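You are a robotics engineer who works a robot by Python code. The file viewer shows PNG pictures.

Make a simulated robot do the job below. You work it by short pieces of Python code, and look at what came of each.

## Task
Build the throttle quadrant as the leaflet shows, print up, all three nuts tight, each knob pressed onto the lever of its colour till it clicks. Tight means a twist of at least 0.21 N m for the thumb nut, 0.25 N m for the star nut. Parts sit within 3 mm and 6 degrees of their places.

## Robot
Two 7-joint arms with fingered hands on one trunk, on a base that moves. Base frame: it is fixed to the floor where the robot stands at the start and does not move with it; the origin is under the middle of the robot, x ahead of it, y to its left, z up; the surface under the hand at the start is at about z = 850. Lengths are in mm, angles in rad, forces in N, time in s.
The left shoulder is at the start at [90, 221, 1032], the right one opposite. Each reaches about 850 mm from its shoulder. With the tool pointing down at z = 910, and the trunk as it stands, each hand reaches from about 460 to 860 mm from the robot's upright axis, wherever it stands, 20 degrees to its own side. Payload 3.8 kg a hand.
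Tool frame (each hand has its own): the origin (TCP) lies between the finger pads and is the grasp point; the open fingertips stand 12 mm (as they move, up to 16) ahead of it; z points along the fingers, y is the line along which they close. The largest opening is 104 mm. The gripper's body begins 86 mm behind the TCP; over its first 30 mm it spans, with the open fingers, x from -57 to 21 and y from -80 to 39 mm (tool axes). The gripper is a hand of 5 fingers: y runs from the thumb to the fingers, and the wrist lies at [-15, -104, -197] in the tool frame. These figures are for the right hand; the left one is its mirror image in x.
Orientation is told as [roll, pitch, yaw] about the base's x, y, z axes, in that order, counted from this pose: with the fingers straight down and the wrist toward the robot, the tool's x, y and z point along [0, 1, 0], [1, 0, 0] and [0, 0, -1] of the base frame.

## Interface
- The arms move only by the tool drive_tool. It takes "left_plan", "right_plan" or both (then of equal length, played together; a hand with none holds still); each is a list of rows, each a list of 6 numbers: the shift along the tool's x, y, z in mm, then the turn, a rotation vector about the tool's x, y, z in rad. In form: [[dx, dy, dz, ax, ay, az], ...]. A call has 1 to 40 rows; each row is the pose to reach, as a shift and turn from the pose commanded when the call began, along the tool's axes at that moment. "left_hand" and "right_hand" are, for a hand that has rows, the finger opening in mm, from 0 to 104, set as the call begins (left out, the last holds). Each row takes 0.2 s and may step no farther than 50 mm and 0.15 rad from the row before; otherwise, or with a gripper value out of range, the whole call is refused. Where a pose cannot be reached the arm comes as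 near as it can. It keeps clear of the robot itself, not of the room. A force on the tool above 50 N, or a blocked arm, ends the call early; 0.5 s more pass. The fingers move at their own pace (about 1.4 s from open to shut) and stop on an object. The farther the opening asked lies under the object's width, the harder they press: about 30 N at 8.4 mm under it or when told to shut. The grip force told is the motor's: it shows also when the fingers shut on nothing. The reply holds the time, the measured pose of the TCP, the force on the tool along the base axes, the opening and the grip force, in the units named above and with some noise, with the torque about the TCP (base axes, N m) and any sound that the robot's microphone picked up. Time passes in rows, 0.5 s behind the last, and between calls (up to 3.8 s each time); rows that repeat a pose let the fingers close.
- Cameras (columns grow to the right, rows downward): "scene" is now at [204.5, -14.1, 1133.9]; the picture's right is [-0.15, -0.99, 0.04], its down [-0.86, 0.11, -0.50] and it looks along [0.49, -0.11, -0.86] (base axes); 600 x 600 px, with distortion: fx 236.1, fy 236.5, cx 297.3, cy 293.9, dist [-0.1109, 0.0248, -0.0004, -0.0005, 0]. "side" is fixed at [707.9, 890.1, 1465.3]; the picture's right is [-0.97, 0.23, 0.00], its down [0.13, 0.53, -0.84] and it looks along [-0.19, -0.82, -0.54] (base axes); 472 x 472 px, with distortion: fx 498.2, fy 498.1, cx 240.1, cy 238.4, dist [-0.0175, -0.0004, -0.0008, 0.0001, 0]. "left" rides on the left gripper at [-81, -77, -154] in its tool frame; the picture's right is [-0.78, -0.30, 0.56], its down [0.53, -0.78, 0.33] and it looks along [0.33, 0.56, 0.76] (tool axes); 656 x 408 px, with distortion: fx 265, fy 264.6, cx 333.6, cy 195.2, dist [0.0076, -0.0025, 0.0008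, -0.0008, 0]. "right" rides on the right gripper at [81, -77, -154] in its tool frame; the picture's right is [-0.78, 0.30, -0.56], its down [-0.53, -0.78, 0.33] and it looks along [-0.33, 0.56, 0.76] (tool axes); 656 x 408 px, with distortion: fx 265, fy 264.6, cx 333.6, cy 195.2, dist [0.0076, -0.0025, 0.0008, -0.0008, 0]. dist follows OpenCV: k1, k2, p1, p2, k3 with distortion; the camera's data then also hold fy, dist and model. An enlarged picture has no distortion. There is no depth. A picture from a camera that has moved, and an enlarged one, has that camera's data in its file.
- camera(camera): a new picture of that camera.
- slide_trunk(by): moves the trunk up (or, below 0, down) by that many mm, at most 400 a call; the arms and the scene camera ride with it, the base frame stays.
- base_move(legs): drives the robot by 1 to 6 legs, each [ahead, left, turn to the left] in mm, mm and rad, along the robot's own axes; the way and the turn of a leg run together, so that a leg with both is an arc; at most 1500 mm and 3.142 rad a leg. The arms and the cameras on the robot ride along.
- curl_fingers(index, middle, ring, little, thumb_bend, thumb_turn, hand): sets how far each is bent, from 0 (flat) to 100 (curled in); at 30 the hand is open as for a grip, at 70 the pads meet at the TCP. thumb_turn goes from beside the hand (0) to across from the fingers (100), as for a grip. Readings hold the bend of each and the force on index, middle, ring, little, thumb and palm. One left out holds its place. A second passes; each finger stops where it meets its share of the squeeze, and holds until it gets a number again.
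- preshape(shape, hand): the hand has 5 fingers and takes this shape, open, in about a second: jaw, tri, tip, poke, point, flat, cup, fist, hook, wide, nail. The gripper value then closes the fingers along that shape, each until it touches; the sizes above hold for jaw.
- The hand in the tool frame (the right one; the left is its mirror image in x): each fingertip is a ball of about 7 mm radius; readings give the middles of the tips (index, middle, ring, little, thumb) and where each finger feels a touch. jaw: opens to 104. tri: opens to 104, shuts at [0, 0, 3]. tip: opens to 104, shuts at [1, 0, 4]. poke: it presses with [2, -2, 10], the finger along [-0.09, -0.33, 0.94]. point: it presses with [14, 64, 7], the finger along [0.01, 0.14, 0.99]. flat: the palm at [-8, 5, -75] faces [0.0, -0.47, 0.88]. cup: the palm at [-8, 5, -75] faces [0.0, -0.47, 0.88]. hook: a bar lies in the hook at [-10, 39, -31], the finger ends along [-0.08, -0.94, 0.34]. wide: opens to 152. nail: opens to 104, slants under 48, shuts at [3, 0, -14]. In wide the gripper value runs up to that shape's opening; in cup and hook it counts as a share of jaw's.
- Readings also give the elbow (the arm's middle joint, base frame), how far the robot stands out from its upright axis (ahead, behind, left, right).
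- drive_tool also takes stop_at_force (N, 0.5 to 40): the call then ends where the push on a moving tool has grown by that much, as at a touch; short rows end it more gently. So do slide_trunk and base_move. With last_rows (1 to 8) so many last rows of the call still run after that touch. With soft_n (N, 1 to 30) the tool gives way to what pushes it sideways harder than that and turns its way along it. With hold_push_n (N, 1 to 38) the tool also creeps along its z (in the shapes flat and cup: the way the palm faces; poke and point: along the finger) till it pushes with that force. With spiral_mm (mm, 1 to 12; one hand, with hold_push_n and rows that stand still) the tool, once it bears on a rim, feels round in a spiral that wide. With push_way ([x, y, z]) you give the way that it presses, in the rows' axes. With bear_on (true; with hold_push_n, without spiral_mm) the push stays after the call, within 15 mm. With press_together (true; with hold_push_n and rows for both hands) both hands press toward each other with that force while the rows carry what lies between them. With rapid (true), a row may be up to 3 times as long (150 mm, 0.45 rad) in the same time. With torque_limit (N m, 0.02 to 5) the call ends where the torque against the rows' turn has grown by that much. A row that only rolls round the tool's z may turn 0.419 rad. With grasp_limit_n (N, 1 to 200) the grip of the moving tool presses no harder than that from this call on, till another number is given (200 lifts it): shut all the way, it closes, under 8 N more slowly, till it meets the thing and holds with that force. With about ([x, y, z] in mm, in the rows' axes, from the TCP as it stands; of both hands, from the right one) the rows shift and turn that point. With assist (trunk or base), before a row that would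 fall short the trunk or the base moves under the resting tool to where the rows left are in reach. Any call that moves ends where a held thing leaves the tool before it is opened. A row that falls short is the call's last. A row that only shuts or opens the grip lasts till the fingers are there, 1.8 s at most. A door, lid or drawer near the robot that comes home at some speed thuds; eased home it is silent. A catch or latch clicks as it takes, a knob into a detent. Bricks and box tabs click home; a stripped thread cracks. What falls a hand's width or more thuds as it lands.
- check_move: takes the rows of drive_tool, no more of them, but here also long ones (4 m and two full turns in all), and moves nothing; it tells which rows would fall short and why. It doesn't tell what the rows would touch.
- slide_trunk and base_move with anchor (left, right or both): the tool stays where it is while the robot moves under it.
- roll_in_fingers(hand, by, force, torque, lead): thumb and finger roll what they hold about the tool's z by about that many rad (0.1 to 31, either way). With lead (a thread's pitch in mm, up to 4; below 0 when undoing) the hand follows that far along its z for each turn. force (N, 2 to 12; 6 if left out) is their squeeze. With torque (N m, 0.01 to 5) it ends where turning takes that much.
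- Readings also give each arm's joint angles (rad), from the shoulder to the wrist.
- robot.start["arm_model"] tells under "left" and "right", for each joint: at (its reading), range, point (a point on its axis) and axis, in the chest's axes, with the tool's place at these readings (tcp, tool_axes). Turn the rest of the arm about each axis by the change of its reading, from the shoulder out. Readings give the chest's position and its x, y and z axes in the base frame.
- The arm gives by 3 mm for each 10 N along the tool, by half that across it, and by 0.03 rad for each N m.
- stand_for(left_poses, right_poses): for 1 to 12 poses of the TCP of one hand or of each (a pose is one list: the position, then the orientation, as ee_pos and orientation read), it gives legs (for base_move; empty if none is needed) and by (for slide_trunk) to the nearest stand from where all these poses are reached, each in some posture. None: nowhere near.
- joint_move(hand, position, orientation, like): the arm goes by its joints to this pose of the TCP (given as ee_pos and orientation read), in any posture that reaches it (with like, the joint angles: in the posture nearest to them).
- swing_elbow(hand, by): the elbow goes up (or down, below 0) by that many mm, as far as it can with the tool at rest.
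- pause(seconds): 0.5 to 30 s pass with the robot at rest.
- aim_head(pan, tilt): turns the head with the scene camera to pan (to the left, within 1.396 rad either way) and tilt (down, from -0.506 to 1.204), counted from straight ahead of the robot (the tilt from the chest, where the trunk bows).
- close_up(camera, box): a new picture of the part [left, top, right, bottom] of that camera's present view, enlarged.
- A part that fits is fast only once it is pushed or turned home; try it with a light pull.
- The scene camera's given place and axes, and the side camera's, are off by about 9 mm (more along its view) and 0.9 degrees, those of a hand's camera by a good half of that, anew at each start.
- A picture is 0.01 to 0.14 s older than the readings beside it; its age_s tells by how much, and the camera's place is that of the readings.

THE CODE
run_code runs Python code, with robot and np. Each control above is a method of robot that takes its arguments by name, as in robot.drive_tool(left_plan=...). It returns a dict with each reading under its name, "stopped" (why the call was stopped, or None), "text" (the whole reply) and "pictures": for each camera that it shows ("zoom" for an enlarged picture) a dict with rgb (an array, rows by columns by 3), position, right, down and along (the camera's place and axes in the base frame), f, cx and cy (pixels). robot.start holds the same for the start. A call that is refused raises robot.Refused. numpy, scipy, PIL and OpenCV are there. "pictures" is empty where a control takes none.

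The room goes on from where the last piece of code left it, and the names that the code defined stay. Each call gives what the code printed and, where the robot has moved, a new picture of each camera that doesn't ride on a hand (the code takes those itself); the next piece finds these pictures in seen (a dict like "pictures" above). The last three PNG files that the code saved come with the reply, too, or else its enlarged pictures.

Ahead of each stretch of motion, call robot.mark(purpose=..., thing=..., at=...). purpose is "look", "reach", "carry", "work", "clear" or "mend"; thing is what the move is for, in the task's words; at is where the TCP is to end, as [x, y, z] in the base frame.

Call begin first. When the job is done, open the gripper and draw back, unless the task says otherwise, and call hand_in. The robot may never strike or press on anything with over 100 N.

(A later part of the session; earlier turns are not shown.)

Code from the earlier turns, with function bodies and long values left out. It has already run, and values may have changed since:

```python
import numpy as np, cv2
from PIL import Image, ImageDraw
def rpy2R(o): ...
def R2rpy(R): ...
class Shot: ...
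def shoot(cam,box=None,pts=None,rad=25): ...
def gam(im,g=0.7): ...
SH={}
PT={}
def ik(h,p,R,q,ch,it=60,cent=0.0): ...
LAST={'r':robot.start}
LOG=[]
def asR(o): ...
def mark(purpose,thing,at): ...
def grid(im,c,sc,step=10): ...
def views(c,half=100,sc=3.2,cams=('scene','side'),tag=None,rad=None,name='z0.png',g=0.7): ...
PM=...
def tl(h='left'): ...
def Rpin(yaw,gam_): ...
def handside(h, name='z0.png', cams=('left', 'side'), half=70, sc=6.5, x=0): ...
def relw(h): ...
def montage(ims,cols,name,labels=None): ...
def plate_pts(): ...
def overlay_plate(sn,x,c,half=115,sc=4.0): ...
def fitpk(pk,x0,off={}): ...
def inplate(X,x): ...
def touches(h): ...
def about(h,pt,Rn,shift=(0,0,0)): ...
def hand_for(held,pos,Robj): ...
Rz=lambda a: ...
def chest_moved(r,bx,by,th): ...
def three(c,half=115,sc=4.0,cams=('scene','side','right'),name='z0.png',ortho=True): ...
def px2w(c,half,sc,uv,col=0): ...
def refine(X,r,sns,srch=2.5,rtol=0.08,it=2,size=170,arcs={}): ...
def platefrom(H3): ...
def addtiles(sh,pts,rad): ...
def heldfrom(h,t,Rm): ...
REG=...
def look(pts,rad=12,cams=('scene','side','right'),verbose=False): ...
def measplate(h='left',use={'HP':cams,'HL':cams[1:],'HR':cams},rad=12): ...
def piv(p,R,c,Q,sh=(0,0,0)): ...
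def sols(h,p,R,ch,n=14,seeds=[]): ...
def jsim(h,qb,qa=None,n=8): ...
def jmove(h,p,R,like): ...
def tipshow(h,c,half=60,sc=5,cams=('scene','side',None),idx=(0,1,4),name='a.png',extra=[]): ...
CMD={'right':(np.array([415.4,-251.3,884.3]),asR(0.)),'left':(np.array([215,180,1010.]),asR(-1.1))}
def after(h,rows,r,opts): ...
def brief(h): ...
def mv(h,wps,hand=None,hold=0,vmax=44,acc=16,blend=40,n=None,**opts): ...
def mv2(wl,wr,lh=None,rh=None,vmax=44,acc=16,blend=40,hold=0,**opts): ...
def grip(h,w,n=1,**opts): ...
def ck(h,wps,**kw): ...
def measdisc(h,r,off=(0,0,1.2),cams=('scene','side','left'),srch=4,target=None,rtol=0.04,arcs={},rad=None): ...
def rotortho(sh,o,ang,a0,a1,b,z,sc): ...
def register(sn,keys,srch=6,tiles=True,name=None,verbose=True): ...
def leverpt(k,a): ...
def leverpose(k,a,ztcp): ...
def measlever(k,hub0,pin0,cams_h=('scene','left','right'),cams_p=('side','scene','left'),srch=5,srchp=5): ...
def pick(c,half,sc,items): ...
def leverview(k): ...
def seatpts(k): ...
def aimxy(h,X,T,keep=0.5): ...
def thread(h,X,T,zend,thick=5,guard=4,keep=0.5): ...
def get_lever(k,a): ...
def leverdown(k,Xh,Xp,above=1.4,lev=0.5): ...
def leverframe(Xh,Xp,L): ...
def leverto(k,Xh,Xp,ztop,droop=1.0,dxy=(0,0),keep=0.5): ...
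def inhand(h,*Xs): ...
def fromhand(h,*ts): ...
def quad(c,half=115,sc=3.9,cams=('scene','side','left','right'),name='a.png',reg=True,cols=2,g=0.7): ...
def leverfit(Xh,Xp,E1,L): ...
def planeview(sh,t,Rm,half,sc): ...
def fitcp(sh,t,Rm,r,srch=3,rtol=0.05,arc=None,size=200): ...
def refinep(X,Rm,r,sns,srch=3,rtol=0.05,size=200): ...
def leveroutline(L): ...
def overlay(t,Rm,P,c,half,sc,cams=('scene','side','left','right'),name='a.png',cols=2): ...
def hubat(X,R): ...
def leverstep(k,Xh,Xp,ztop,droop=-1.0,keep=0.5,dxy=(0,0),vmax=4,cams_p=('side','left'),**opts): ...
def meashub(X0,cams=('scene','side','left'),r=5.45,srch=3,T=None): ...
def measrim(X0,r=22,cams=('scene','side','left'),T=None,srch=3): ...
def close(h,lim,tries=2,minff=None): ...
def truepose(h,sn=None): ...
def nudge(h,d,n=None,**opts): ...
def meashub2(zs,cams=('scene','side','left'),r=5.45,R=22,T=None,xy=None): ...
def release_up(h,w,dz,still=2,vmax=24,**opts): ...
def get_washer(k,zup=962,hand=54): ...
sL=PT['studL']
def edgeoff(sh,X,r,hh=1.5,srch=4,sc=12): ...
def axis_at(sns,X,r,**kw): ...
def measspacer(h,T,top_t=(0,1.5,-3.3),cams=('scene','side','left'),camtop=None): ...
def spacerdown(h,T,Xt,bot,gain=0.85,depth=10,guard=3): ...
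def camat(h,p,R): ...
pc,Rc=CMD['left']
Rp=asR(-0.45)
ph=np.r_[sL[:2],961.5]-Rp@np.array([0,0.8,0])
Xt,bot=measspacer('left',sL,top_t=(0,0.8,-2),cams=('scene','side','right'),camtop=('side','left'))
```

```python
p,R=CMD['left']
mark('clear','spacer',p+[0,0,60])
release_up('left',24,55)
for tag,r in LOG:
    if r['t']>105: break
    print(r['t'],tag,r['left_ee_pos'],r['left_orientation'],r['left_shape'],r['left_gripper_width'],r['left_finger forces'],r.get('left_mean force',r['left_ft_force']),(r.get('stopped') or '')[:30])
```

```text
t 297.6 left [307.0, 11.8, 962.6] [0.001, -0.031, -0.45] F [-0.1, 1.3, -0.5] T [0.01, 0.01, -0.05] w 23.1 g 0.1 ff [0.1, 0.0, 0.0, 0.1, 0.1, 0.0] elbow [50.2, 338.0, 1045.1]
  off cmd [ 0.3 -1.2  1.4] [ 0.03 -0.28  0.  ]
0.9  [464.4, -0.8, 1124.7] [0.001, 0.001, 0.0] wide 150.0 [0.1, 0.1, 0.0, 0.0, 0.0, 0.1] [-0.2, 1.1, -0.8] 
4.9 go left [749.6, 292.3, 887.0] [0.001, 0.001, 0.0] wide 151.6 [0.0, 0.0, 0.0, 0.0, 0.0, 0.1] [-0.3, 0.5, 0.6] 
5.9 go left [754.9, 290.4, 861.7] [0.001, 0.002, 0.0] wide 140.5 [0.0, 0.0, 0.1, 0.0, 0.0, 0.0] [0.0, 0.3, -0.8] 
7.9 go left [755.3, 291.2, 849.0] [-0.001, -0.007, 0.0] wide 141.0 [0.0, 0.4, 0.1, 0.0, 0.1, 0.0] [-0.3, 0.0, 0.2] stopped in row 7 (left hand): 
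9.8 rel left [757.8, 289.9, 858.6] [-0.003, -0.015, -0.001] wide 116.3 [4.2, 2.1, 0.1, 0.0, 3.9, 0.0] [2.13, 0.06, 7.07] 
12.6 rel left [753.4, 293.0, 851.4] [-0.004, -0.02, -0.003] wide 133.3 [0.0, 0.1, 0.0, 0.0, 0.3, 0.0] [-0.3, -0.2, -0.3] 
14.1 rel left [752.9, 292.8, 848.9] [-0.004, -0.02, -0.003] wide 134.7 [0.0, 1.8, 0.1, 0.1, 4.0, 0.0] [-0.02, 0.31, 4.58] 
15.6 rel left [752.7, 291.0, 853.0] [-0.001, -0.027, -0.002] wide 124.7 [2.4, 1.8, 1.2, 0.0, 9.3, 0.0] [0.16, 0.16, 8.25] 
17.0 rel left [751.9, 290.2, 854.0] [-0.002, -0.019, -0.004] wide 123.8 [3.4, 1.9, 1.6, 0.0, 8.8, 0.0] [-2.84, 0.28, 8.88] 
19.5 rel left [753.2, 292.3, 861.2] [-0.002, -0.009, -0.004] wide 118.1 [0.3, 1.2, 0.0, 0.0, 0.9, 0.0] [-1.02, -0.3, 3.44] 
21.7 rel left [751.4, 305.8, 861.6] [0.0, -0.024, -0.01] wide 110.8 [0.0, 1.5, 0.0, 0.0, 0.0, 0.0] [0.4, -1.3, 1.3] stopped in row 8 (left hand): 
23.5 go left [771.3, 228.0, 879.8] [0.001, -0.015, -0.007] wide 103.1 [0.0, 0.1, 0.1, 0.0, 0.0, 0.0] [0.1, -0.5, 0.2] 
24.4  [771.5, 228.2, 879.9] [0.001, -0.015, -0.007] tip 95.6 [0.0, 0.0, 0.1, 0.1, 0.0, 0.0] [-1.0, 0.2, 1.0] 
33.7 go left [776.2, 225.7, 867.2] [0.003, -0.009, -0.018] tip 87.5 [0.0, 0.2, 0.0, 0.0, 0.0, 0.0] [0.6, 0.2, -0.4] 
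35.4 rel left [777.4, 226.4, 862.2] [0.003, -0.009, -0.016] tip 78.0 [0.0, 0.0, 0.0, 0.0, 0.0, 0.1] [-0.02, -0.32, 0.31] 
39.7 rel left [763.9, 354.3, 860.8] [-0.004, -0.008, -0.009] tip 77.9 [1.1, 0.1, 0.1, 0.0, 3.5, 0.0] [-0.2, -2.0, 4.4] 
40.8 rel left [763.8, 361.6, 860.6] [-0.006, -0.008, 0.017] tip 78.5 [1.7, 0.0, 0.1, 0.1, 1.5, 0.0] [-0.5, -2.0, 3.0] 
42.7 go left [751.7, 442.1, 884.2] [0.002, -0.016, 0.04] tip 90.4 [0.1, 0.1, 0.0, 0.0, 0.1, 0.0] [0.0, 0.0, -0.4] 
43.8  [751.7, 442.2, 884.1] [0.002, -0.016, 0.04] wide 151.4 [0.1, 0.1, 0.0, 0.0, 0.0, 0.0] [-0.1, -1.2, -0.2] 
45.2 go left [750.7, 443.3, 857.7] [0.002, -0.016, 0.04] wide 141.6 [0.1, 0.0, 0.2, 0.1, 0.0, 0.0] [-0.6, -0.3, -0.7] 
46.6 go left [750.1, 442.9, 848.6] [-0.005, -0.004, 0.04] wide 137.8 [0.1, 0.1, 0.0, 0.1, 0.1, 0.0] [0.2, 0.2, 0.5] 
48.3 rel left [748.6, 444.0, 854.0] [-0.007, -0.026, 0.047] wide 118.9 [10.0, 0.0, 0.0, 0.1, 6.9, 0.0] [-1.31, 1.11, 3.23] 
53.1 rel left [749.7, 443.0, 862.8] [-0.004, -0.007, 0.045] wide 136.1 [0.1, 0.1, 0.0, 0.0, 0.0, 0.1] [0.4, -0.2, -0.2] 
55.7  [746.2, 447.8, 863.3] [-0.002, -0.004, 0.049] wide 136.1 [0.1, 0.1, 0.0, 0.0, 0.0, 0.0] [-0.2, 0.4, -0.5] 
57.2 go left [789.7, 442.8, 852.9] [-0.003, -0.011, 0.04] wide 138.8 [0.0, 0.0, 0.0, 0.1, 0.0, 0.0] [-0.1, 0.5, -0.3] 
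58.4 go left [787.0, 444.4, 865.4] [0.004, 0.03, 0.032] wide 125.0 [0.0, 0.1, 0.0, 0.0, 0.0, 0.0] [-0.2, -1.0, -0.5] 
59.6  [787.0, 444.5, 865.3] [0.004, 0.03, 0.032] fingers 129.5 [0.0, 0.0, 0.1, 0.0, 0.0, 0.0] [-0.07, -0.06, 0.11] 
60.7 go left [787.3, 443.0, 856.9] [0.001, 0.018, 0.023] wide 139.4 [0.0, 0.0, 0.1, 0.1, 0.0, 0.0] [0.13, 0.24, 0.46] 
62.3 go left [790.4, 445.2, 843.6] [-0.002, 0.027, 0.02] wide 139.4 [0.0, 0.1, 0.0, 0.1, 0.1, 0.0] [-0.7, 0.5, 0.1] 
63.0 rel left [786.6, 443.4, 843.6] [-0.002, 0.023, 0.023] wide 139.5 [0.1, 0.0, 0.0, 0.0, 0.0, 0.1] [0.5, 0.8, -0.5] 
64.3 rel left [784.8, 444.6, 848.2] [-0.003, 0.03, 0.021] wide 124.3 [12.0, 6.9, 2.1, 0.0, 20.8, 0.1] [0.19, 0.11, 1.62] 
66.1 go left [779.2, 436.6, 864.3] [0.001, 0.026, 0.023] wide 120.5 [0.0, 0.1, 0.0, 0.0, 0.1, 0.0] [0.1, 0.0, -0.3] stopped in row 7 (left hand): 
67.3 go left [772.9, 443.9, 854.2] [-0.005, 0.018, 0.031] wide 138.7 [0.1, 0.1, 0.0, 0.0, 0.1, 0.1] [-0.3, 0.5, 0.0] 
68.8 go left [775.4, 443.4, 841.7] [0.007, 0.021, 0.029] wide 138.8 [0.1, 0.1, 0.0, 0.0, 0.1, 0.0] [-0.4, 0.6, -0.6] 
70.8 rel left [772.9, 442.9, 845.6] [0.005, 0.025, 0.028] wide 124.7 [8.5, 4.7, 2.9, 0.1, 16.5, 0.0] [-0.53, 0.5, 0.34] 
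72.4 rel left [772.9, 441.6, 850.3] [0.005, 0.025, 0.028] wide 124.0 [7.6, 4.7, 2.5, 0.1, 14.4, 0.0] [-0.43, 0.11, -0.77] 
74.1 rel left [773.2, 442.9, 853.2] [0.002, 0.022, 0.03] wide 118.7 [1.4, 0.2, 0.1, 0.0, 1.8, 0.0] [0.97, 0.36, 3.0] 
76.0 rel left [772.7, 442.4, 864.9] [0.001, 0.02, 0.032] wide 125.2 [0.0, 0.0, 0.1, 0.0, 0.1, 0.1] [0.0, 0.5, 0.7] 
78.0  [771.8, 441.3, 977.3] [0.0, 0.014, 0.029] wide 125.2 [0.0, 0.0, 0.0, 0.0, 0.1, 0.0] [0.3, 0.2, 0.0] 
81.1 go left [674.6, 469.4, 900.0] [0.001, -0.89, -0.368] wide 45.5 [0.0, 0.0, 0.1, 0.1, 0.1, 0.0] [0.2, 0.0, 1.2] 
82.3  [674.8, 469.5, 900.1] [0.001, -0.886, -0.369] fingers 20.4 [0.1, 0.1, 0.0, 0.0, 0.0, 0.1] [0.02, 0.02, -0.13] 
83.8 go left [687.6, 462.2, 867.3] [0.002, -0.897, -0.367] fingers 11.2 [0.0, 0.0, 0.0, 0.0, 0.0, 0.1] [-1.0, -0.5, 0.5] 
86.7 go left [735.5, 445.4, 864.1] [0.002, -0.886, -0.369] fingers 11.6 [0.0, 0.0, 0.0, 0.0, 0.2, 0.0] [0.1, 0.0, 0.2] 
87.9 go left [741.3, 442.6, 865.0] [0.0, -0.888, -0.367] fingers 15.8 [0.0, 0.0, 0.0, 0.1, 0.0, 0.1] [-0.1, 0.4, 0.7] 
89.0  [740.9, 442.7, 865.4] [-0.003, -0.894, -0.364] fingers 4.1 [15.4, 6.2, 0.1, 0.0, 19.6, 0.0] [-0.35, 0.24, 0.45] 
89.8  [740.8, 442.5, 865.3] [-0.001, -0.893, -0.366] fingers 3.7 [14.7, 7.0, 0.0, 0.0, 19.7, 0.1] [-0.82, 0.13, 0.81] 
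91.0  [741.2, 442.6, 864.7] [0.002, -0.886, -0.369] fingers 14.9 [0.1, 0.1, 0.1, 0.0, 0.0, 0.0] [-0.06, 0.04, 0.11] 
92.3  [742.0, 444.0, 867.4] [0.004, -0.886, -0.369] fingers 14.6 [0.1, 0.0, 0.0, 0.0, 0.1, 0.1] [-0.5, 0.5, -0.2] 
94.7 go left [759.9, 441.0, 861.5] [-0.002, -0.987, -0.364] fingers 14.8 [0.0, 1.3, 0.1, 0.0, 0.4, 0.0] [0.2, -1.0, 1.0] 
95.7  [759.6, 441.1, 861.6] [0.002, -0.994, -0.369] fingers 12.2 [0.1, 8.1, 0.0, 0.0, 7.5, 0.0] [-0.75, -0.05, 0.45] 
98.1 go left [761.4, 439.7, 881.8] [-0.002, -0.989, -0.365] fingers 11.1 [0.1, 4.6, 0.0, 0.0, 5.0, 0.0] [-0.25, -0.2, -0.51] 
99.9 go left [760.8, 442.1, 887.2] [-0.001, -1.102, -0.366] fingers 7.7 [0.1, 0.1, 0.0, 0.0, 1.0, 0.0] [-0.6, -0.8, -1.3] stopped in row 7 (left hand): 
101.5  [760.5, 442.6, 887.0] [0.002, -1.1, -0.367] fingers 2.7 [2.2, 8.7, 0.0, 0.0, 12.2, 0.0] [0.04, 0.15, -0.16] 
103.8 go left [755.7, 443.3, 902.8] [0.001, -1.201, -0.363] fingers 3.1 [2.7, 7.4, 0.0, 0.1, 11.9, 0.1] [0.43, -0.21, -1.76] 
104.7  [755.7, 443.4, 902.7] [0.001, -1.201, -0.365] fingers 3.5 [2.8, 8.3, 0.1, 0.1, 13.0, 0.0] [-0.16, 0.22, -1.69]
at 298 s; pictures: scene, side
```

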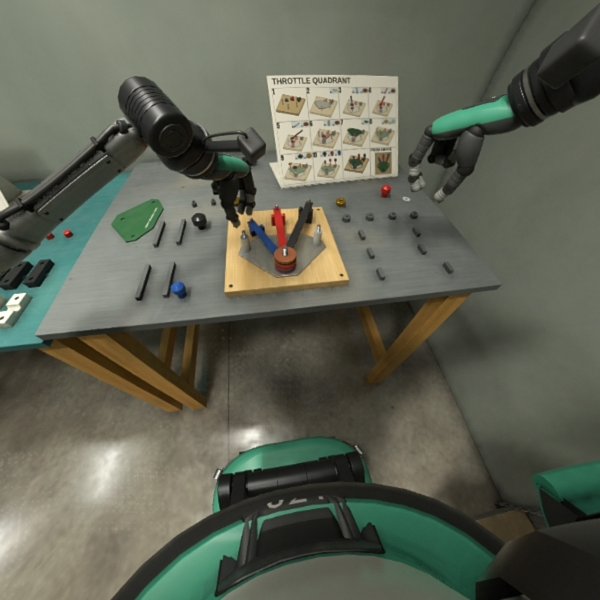

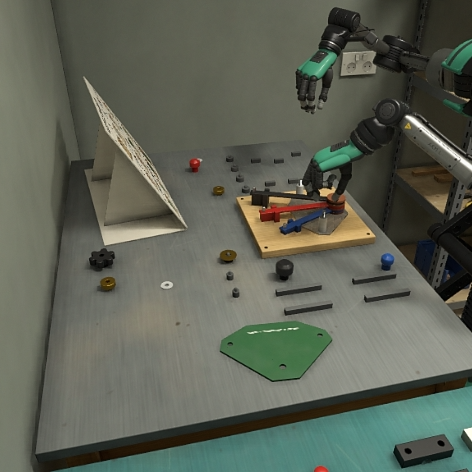

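```python
for tag,r in LOG:
    if 82<r['t']<105: 
        R=rpy2R(r['left_orientation']); T=np.array(r['left_fingertips'])[[0,1,4]]
        print(r['t'],r.get('left_bend'),T.tolist(),(T@R.T+r['left_ee_pos']).round(1).tolist(),'q',r['left_joint angles'])
s=SH['tside']=shoot('side',box=[100,290,472,472])
c=np.array([470,470,851.2]); im=grid(gam(s.ortho(c,220,4)),c,4,step=20)
c2=np.array([470,560,821.4]); im2=grid(gam(SH['side0'].ortho(c2,220,4)),c2,4,step=20)
montage([im,im2],2,'a.png')
s=SH['tscene']=shoot('scene',box=[0,130,200,330]); register('tscene',REG['scene'])
c2=np.array([430,640,821.4]); Image.fromarray(grid(gam(s.ortho(c2,330,1.6)),c2,1.6,step=40)).save('b.png')
```

```text
82.3 [73.0, 73.0, 73.0, 71.0, 55.0, 100.0] [[-5.6, 2.9, -2.3], [10.1, 5.7, -5.2], [0.4, -29.8, 2.9]] [[672.8, 464.3, 903.8], [678.0, 479.1, 907.8], [659.5, 475.9, 875.2]] q [0.302, 0.653, 0.679, 1.093, 1.829, -0.942, -1.435]
83.8 [78.0, 78.0, 86.0, 84.0, 57.0, 100.0] [[-3.9, -10.2, -9.7], [10.5, -7.4, -11.8], [0.4, -31.6, 3.0]] [[673.2, 463.5, 865.4], [678.4, 477.0, 868.9], [671.5, 468.8, 840.7]] q [0.393, 0.625, 0.654, 0.946, 1.841, -0.962, -1.569]
86.7 [78.0, 78.0, 99.0, 95.0, 57.0, 100.0] [[-3.9, -10.2, -9.7], [10.5, -7.4, -11.8], [0.4, -31.6, 3.0]] [[721.1, 446.8, 862.3], [726.4, 460.2, 865.8], [719.2, 452.1, 837.7]] q [0.63, 0.644, 0.553, 0.695, 1.798, -0.948, -1.67]
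87.9 [78.0, 78.0, 100.0, 100.0, 55.0, 100.0] [[-3.9, -10.2, -9.7], [10.5, -7.4, -11.8], [-0.1, -37.1, 5.4]] [[726.9, 444.0, 863.2], [732.2, 457.4, 866.7], [723.3, 449.4, 832.8]] q [0.658, 0.646, 0.545, 0.667, 1.792, -0.946, -1.681]
89.0 [76.0, 78.0, 100.0, 100.0, 62.0, 100.0] [[-5.1, -4.3, -7.4], [10.0, -6.4, -11.6], [-0.8, -18.5, 2.2]] [[731.2, 441.0, 866.7], [732.3, 456.7, 867.7], [731.4, 445.5, 849.6]] q [0.658, 0.644, 0.548, 0.665, 1.798, -0.949, -1.686]
89.8 [76.0, 78.0, 100.0, 100.0, 62.0, 100.0] [[-5.1, -4.3, -7.4], [9.3, -6.1, -11.0], [-0.8, -18.5, 2.2]] [[731.1, 440.8, 866.6], [732.6, 455.6, 867.4], [731.3, 445.3, 849.5]] q [0.658, 0.644, 0.548, 0.665, 1.798, -0.949, -1.686]
91.0 [76.0, 78.0, 100.0, 100.0, 58.0, 100.0] [[-5.1, -4.3, -7.4], [10.0, -7.8, -11.8], [0.2, -32.3, 2.6]] [[731.5, 440.9, 866.0], [731.7, 457.0, 866.1], [724.1, 449.4, 838.0]] q [0.656, 0.646, 0.543, 0.668, 1.792, -0.946, -1.681]
92.3 [76.0, 78.0, 100.0, 100.0, 58.0, 100.0] [[-5.1, -4.3, -7.4], [10.0, -7.8, -11.8], [1.2, -30.7, 2.5]] [[732.3, 442.3, 868.7], [732.4, 458.4, 868.8], [726.1, 451.4, 842.0]] q [0.564, 0.674, 0.529, 0.913, 1.799, -0.894, -1.482]
94.7 [76.0, 78.0, 100.0, 100.0, 58.0, 100.0] [[-5.1, -4.3, -7.4], [10.2, -7.2, -11.5], [1.2, -30.7, 2.5]] [[750.1, 439.3, 862.0], [750.9, 455.4, 861.8], [746.5, 447.4, 834.5]] q [0.728, 0.648, 0.562, 0.674, 1.864, -0.967, -1.714]
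95.7 [76.0, 77.0, 100.0, 100.0, 68.0, 100.0] [[-5.1, -4.3, -7.4], [10.2, -5.6, -10.8], [1.4, -28.1, 4.8]] [[749.8, 439.4, 862.0], [752.0, 455.0, 862.8], [749.6, 446.5, 835.4]] q [0.728, 0.648, 0.564, 0.674, 1.866, -0.969, -1.721]
98.1 [76.0, 79.0, 100.0, 100.0, 68.0, 100.0] [[-5.1, -4.3, -7.4], [9.7, -9.9, -13.1], [0.9, -27.5, 4.9]] [[751.6, 438.0, 882.3], [749.6, 454.6, 880.7], [751.4, 444.5, 856.1]] q [0.7, 0.649, 0.555, 0.766, 1.843, -0.939, -1.632]
99.9 [76.0, 78.0, 100.0, 100.0, 67.0, 100.0] [[-5.1, -4.3, -7.4], [9.8, -7.1, -11.8], [0.7, -22.1, 3.3]] [[751.0, 440.4, 886.7], [751.5, 456.2, 886.2], [754.5, 445.3, 866.0]] q [0.742, 0.625, 0.627, 0.684, 1.913, -1.007, -1.772]
101.5 [76.0, 77.0, 100.0, 100.0, 64.0, 100.0] [[-4.1, -1.9, -7.2], [9.7, -4.1, -9.5], [-1.2, -17.2, 3.3]] [[752.2, 441.4, 888.6], [754.3, 455.3, 887.7], [755.5, 443.2, 870.2]] q [0.738, 0.625, 0.627, 0.688, 1.913, -1.007, -1.77]
103.8 [76.0, 77.0, 100.0, 100.0, 64.0, 100.0] [[-4.1, -1.9, -7.2], [10.1, -4.9, -10.1], [-1.2, -17.2, 3.3]] [[747.3, 442.1, 903.6], [748.8, 456.7, 901.9], [752.3, 443.3, 885.6]] q [0.737, 0.595, 0.693, 0.696, 1.969, -1.054, -1.833]
104.7 [76.0, 77.0, 100.0, 100.0, 68.0, 100.0] [[-5.2, -1.7, -7.1], [9.9, -5.0, -10.5], [-2.6, -17.4, 4.4]] [[747.1, 441.1, 903.7], [748.4, 456.8, 901.8], [752.7, 441.8, 884.9]] q [0.737, 0.595, 0.693, 0.696, 1.969, -1.054, -1.833]
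montage scaled 0.5397727272727273
tscene err [ 0.36 -0.   -0.06] [ 0.02 -0.01  0.01] {'FR': (0.4, 0.1), 'NL': (0.4, 0.1), 'NR': (0.4, 0.0), 'studR': (0.4, 0.1), 'studP': (0.3, 0.1), 'nutR': (0.7, 0.2), 'washR': (0.4, 0.1)}
at 298 s; pictures: a.png, b.png
```

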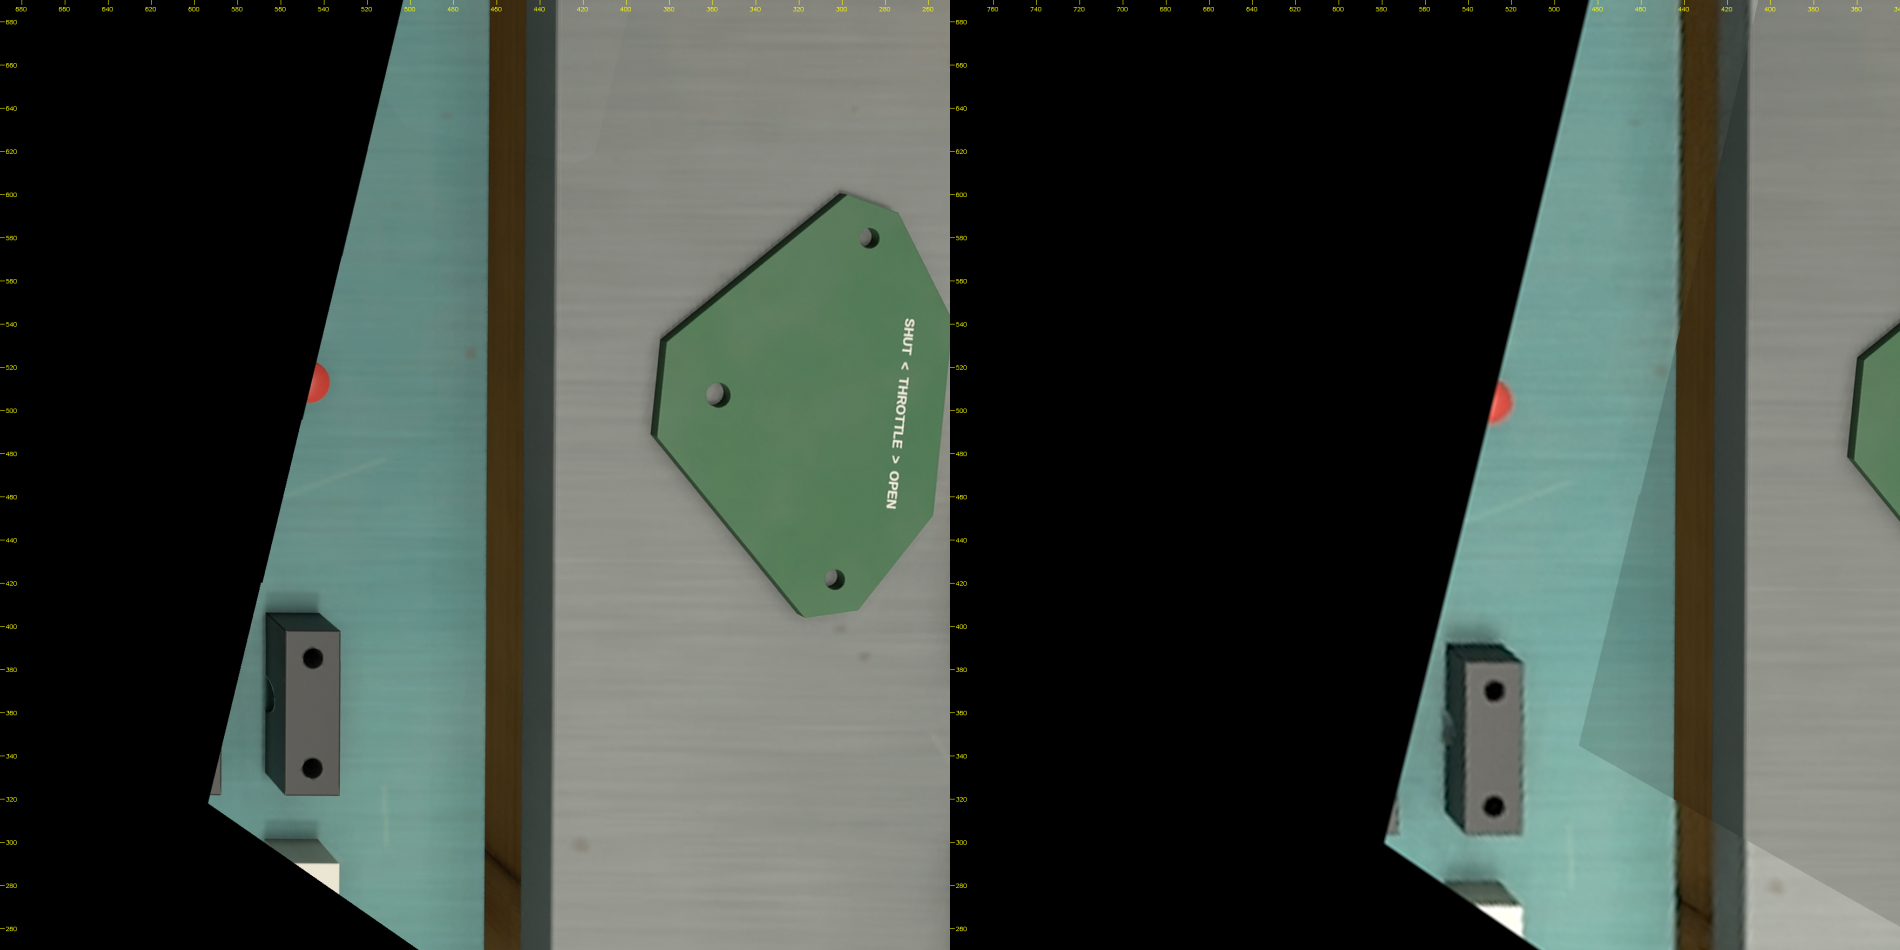

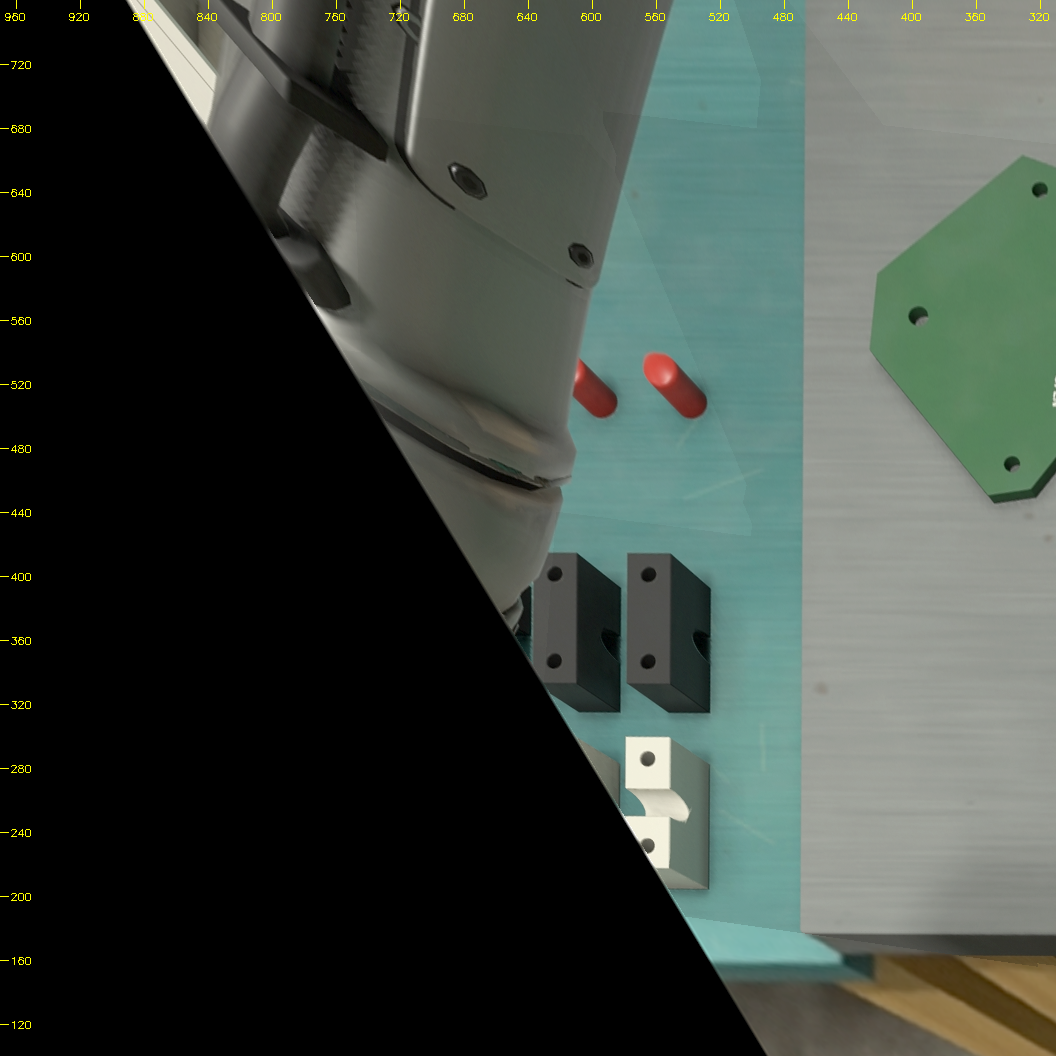

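```python
def platepose2(H):
    A=np.array([PM[k] for k in('HP','HL','HR')],float); B=np.array([H[k][:2] for k in('HP','HL','HR')]); a=A-A.mean(0); b=B-B.mean(0)
    th=np.arctan2((a[:,0]*b[:,1]-a[:,1]*b[:,0]).sum(),(a*b).sum()); t=B.mean(0)-Rz(th)[:2,:2]@A.mean(0); return t,th
tG,thG=platepose2({k:PT['green'+k] for k in('HP','HL','HR')}); print(tG,np.degrees(thG))
def P2(t,th,ab): return t+Rz(th)[:2,:2]@np.array(ab,float)
com0=P2(tG,thG,(46.3,0)); com1=np.array([465,404.]); th1=np.radians(-40); dth=th1-thG
icr=np.linalg.solve(np.eye(2)-Rz(dth)[:2,:2],com1-Rz(dth)[:2,:2]@com0); print(com0,icr,np.linalg.norm(icr-com0))
c1=P2(tG,thG,(110.4,15)); c2=P2(tG,thG,(88.3,81.2)); print(c1,c2)
d=c2-c1; yaw0=np.arctan2(d[1],d[0])-np.arctan2(9,69.2); Rp0=asR(yaw0); p0=np.r_[c1,857.5]-Rp0@np.array([0,-35.2,3.2]); print(p0,yaw0)
pend=piv(p0,Rp0,np.r_[icr,0],Rz(dth)); print(pend[0])
t1=com1-Rz(th1)[:2,:2]@[46.3,0]; thumb=P2(t1,th1,(18,33)); yawp=th1-np.radians(35); Rpk=Rpin(yawp,np.radians(35)); ppk=np.r_[thumb,844.5]-Rpk@np.array([-1.2,-17.2,3.3]); print(thumb,ppk,R2rpy(Rpk))
qL0=np.array(LAST['r']['left_joint angles'])
for b in [(-257,-33,0),(-200,50,0),(-150,100,0),(-150,200,0),(-100,150,-0.2),(-100,250,-0.3),(-150,250,-0.2),(-60,150,-0.3),(-200,250,0),(-150,350,-0.3)]:
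    chm=chest_moved(LAST['r'],*b); s=''
    for nm,(p_,R_) in dict(a=(p0,Rp0),b=pend,k=(ppk,Rpk),u=(ppk+[0,0,110],Rpin(yawp,0.12))).items():
        best=None
        for seed in(qL0,[0.7,0.65,0.55,0.7,1.85,-0.95,-1.7]):
            q,e,P,mg=ik('left',p_,R_,seed,chm,it=80,cent=0.01)
            if best is None or (e<1 and mg>best[3]) or (best[1]>1 and e<best[1]): best=(q,e,P,mg)
        s+=' | %s e%.0f m%.2f el%s'%(nm,best[1],best[3],best[2][3].round().astype(int).tolist())
    print(b,s)
```

```text
[508.18 360.75] -95.79279702788885
[503.51 314.69] [399.9  322.97] 103.93998629388027
[511.96 249.4 ] [580.05 264.7 ]
[547.01 252.62 860.7 ] 0.09176843063747786
[540.78 405.09 860.7 ]
[464.53 447.47] [467.55 440.86 860.48] [ 0.   -0.96 -1.31]
(-257, -33, 0)  | a e202 m0.00 el[95, 161, 1145] | b e102 m0.38 el[87, 210, 1040] | k e401 m0.00 el[-106, 471, 1112] | u e263 m0.11 el[-13, 389, 999]
(-200, 50, 0)  | a e0 m0.80 el[130, 364, 1042] | b e0 m0.33 el[148, 320, 1077] | k e167 m0.13 el[99, 434, 1052] | u e554 m0.00 el[-143, 512, 944]
(-150, 100, 0)  | a e0 m0.78 el[167, 438, 1029] | b e0 m0.42 el[171, 443, 1052] | k e226 m0.00 el[174, 455, 1118] | u e75 m0.00 el[159, 463, 1042]
(-150, 200, 0)  | a e0 m0.65 el[190, 469, 1037] | b e0 m0.37 el[193, 487, 1064] | k e0 m0.43 el[119, 560, 960] | u e0 m0.33 el[124, 532, 946]
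(-100, 150, -0.2)  | a e0 m0.63 el[237, 514, 1028] | b e0 m0.27 el[230, 539, 1068] | k e0 m0.39 el[118, 544, 920] | u e0 m0.33 el[150, 607, 1063]
(-100, 250, -0.3)  | a e0 m0.54 el[287, 547, 1032] | b e0 m0.15 el[195, 364, 893] | k e0 m0.58 el[100, 603, 881] | u e0 m0.57 el[156, 704, 1066]
(-150, 250, -0.2)  | a e0 m0.65 el[230, 509, 1031] | b e0 m0.26 el[175, 378, 940] | k e0 m0.61 el[100, 612, 913] | u e0 m0.61 el[102, 609, 913]
(-60, 150, -0.3)  | a e0 m0.54 el[272, 540, 1041] | b e0 m0.22 el[256, 565, 1073] | k e0 m0.40 el[116, 544, 906] | u e0 m0.32 el[143, 483, 869]
(-200, 250, 0)  | a e0 m0.19 el[139, 386, 1082] | b e165 m0.00 el[144, 415, 1168] | k e26 m0.47 el[96, 573, 971] | u e18 m0.34 el[108, 554, 979]
(-150, 350, -0.3)  | a e0 m0.61 el[257, 530, 1038] | b e0 m0.18 el[262, 571, 1065] | k e0 m0.74 el[96, 659, 874] | u e0 m0.82 el[145, 761, 1012]
at 298 s; pictures: none, as the robot has not moved
```

```python
import inspect
a=robot.camera(camera='scene')['pictures']['scene']['rgb']; b=robot.camera(camera='side')['pictures']['side']['rgb']
Image.fromarray(a).resize((1000,1000),Image.LANCZOS).save('scene.png'); Image.fromarray(b).resize((944,944),Image.LANCZOS).save('side.png')
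import os; print(os.getcwd(), os.listdir('.')[:100])
```

```text
/workdir/runs/start0 ['now.json', '.link', 'lib3.py', '.new', 'a.png', 'lib4.py', '.mark', 'scene.png', 'z0.png', '.shown', 'z1.png', 'lib6.py', 'lib.py', 'lib2.py', 'printed.txt', 'lib5.py', 'pics', 'z2.png', 'side.png', 'b.png']
at 298 s; pictures: scene.png, side.png
```

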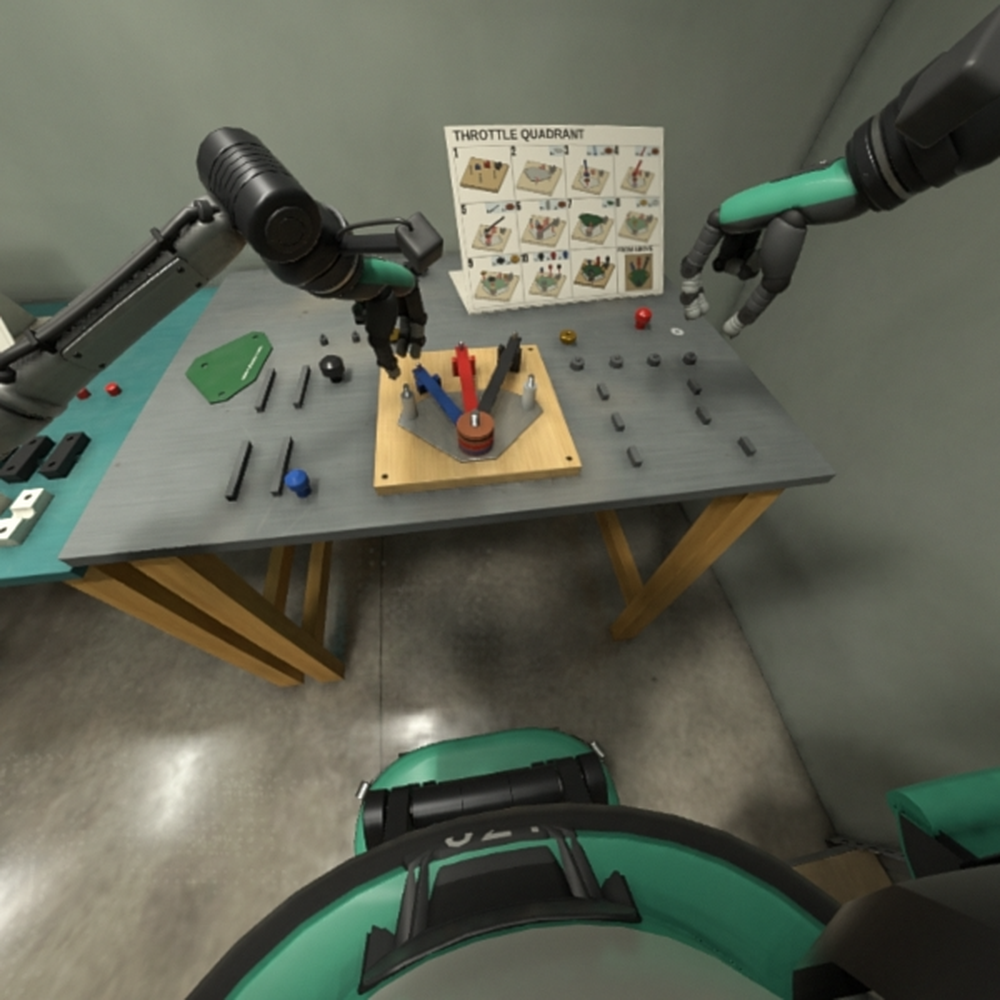

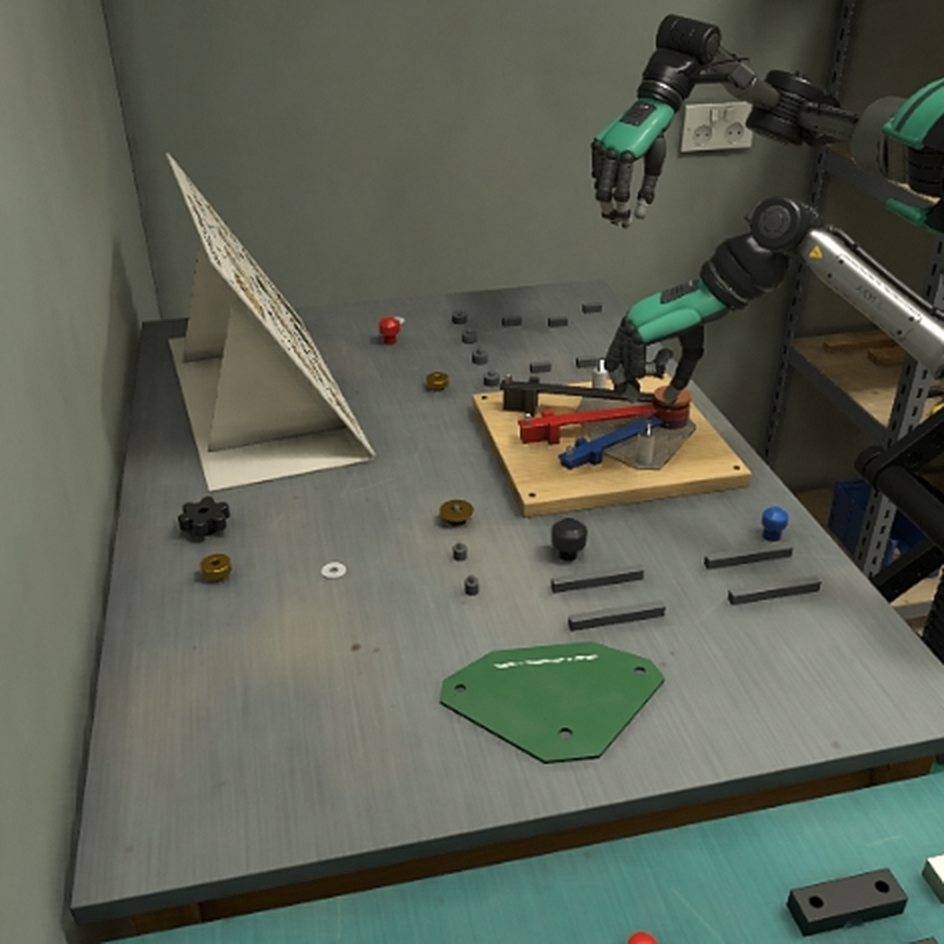

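```python
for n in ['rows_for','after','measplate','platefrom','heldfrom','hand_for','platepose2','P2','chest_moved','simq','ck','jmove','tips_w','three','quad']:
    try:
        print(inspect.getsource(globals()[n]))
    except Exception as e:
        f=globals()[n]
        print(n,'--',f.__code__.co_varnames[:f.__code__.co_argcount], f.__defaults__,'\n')
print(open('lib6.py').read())
z=robot.close_up(camera='scene',box=[275,110,405,190])['pictures']['zoom']['rgb']; print(z.shape)
Image.fromarray(z).resize((z.shape[1]*2,z.shape[0]*2),Image.LANCZOS).save('z0.png')
```

```text
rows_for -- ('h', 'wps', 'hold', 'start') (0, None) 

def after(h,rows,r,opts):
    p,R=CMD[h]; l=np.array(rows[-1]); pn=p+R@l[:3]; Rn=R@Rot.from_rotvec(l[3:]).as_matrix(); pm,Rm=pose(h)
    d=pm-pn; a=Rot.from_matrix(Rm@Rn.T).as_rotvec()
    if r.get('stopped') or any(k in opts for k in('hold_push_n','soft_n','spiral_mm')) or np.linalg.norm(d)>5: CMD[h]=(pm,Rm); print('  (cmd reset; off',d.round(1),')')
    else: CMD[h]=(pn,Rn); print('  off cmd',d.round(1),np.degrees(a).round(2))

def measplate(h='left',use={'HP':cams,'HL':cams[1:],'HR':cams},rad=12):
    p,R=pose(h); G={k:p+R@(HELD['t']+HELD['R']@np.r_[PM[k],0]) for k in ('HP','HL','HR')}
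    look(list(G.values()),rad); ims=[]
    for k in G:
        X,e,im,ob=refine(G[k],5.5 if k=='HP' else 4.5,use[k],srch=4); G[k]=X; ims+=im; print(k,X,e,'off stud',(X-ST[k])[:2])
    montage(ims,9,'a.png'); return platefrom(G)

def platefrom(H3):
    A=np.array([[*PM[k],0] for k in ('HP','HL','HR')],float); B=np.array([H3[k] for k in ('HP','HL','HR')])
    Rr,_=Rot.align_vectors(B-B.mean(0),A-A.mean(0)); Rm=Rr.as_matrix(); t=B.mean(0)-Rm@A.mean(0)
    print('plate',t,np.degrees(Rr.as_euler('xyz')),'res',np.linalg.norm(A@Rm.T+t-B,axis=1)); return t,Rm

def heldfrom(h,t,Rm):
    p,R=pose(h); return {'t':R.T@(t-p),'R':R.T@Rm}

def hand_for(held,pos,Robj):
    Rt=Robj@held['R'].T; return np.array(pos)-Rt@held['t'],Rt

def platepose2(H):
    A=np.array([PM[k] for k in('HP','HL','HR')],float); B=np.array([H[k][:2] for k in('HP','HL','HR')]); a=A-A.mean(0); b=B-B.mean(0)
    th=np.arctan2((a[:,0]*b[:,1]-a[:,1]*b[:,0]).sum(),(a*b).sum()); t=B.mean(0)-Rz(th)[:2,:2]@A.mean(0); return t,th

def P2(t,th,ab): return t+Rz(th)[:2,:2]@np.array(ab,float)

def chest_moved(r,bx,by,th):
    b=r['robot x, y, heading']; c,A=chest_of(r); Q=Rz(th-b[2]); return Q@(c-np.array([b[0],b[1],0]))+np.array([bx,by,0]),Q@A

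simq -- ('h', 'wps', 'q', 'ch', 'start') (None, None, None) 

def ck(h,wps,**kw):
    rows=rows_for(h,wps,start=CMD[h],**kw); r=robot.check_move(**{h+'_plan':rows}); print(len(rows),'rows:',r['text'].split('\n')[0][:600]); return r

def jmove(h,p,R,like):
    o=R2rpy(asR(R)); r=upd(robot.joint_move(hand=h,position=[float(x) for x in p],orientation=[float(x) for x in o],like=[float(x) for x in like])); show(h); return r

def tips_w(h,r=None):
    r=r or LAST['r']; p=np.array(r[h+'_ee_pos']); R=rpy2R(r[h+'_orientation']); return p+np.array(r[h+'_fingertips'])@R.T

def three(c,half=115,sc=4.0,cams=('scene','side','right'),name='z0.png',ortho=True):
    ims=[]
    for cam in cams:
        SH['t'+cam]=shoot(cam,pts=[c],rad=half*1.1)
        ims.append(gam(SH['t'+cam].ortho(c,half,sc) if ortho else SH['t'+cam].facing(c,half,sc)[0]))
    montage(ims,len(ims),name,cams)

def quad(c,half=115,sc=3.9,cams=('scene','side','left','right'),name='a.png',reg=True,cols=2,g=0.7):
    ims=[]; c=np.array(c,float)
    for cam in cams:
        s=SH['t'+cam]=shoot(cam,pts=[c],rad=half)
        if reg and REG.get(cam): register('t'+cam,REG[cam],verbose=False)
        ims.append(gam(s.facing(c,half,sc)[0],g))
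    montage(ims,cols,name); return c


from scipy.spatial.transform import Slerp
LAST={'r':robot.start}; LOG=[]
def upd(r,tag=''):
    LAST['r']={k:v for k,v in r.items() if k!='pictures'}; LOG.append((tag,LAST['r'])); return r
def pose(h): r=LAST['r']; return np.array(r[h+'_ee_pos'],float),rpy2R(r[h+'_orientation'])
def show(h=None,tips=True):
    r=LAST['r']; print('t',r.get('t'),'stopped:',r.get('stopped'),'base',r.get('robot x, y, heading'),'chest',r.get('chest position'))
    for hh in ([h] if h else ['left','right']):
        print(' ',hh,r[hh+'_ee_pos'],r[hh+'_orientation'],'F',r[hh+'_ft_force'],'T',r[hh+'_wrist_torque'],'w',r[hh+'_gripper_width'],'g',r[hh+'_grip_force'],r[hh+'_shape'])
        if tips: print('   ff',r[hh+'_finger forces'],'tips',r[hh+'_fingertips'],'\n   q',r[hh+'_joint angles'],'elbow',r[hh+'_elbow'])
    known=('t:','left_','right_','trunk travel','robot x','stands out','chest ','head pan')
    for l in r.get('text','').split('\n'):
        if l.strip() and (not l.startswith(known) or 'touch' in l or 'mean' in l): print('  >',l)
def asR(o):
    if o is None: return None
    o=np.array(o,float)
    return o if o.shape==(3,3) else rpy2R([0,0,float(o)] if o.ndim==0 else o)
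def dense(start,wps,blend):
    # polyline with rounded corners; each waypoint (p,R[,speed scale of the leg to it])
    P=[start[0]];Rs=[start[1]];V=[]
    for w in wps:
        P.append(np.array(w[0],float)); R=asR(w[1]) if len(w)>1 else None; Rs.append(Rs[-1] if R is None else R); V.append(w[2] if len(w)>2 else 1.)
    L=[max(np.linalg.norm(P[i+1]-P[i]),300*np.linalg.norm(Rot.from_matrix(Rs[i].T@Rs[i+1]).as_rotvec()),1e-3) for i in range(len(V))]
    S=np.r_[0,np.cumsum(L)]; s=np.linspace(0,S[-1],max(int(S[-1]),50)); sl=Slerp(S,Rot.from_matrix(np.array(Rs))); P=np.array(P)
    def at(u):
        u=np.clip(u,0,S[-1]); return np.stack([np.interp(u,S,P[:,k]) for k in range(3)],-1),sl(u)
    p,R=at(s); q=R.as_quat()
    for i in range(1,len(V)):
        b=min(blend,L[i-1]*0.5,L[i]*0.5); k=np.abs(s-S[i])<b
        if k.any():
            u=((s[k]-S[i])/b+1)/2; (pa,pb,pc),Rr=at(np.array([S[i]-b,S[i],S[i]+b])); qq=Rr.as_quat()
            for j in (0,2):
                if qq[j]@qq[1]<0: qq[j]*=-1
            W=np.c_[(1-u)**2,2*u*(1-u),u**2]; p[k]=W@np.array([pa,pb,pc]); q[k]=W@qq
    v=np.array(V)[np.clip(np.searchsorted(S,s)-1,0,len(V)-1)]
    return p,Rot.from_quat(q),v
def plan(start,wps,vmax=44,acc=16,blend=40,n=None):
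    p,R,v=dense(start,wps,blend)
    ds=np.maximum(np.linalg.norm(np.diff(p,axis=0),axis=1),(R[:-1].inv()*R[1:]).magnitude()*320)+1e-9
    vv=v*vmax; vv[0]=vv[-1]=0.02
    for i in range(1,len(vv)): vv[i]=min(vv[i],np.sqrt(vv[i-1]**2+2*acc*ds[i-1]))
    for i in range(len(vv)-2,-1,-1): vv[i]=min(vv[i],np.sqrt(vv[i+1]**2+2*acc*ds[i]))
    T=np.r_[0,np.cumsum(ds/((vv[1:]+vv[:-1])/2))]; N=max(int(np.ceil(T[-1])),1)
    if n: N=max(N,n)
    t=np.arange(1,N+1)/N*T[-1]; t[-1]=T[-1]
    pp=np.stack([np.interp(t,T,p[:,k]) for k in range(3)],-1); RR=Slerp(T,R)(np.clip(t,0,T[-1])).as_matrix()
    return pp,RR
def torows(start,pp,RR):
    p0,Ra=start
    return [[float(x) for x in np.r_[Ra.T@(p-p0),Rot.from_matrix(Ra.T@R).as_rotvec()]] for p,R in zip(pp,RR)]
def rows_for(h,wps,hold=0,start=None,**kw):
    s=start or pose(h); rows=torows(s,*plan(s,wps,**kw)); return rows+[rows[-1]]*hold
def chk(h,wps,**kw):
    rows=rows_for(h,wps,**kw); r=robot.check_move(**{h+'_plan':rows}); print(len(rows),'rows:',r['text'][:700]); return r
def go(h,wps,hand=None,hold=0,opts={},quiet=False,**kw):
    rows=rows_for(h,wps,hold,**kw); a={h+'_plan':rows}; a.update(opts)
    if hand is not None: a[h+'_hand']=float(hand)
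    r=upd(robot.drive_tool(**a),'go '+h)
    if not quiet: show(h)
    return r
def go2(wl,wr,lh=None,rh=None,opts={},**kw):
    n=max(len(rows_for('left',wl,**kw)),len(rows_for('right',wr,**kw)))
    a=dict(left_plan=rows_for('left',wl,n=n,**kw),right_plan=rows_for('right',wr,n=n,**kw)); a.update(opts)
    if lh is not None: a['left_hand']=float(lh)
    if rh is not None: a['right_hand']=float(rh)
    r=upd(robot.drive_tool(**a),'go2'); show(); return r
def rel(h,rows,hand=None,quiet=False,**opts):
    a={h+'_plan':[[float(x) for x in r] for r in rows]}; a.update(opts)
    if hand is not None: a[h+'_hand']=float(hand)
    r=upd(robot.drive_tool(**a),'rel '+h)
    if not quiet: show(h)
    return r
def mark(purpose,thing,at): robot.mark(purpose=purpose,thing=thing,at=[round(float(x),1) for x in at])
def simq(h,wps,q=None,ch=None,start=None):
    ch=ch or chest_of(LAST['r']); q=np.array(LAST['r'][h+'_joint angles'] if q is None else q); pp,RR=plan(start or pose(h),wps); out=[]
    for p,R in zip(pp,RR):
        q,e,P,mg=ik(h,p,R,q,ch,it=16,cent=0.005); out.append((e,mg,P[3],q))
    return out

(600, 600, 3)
at 298 s; pictures: z0.png
```

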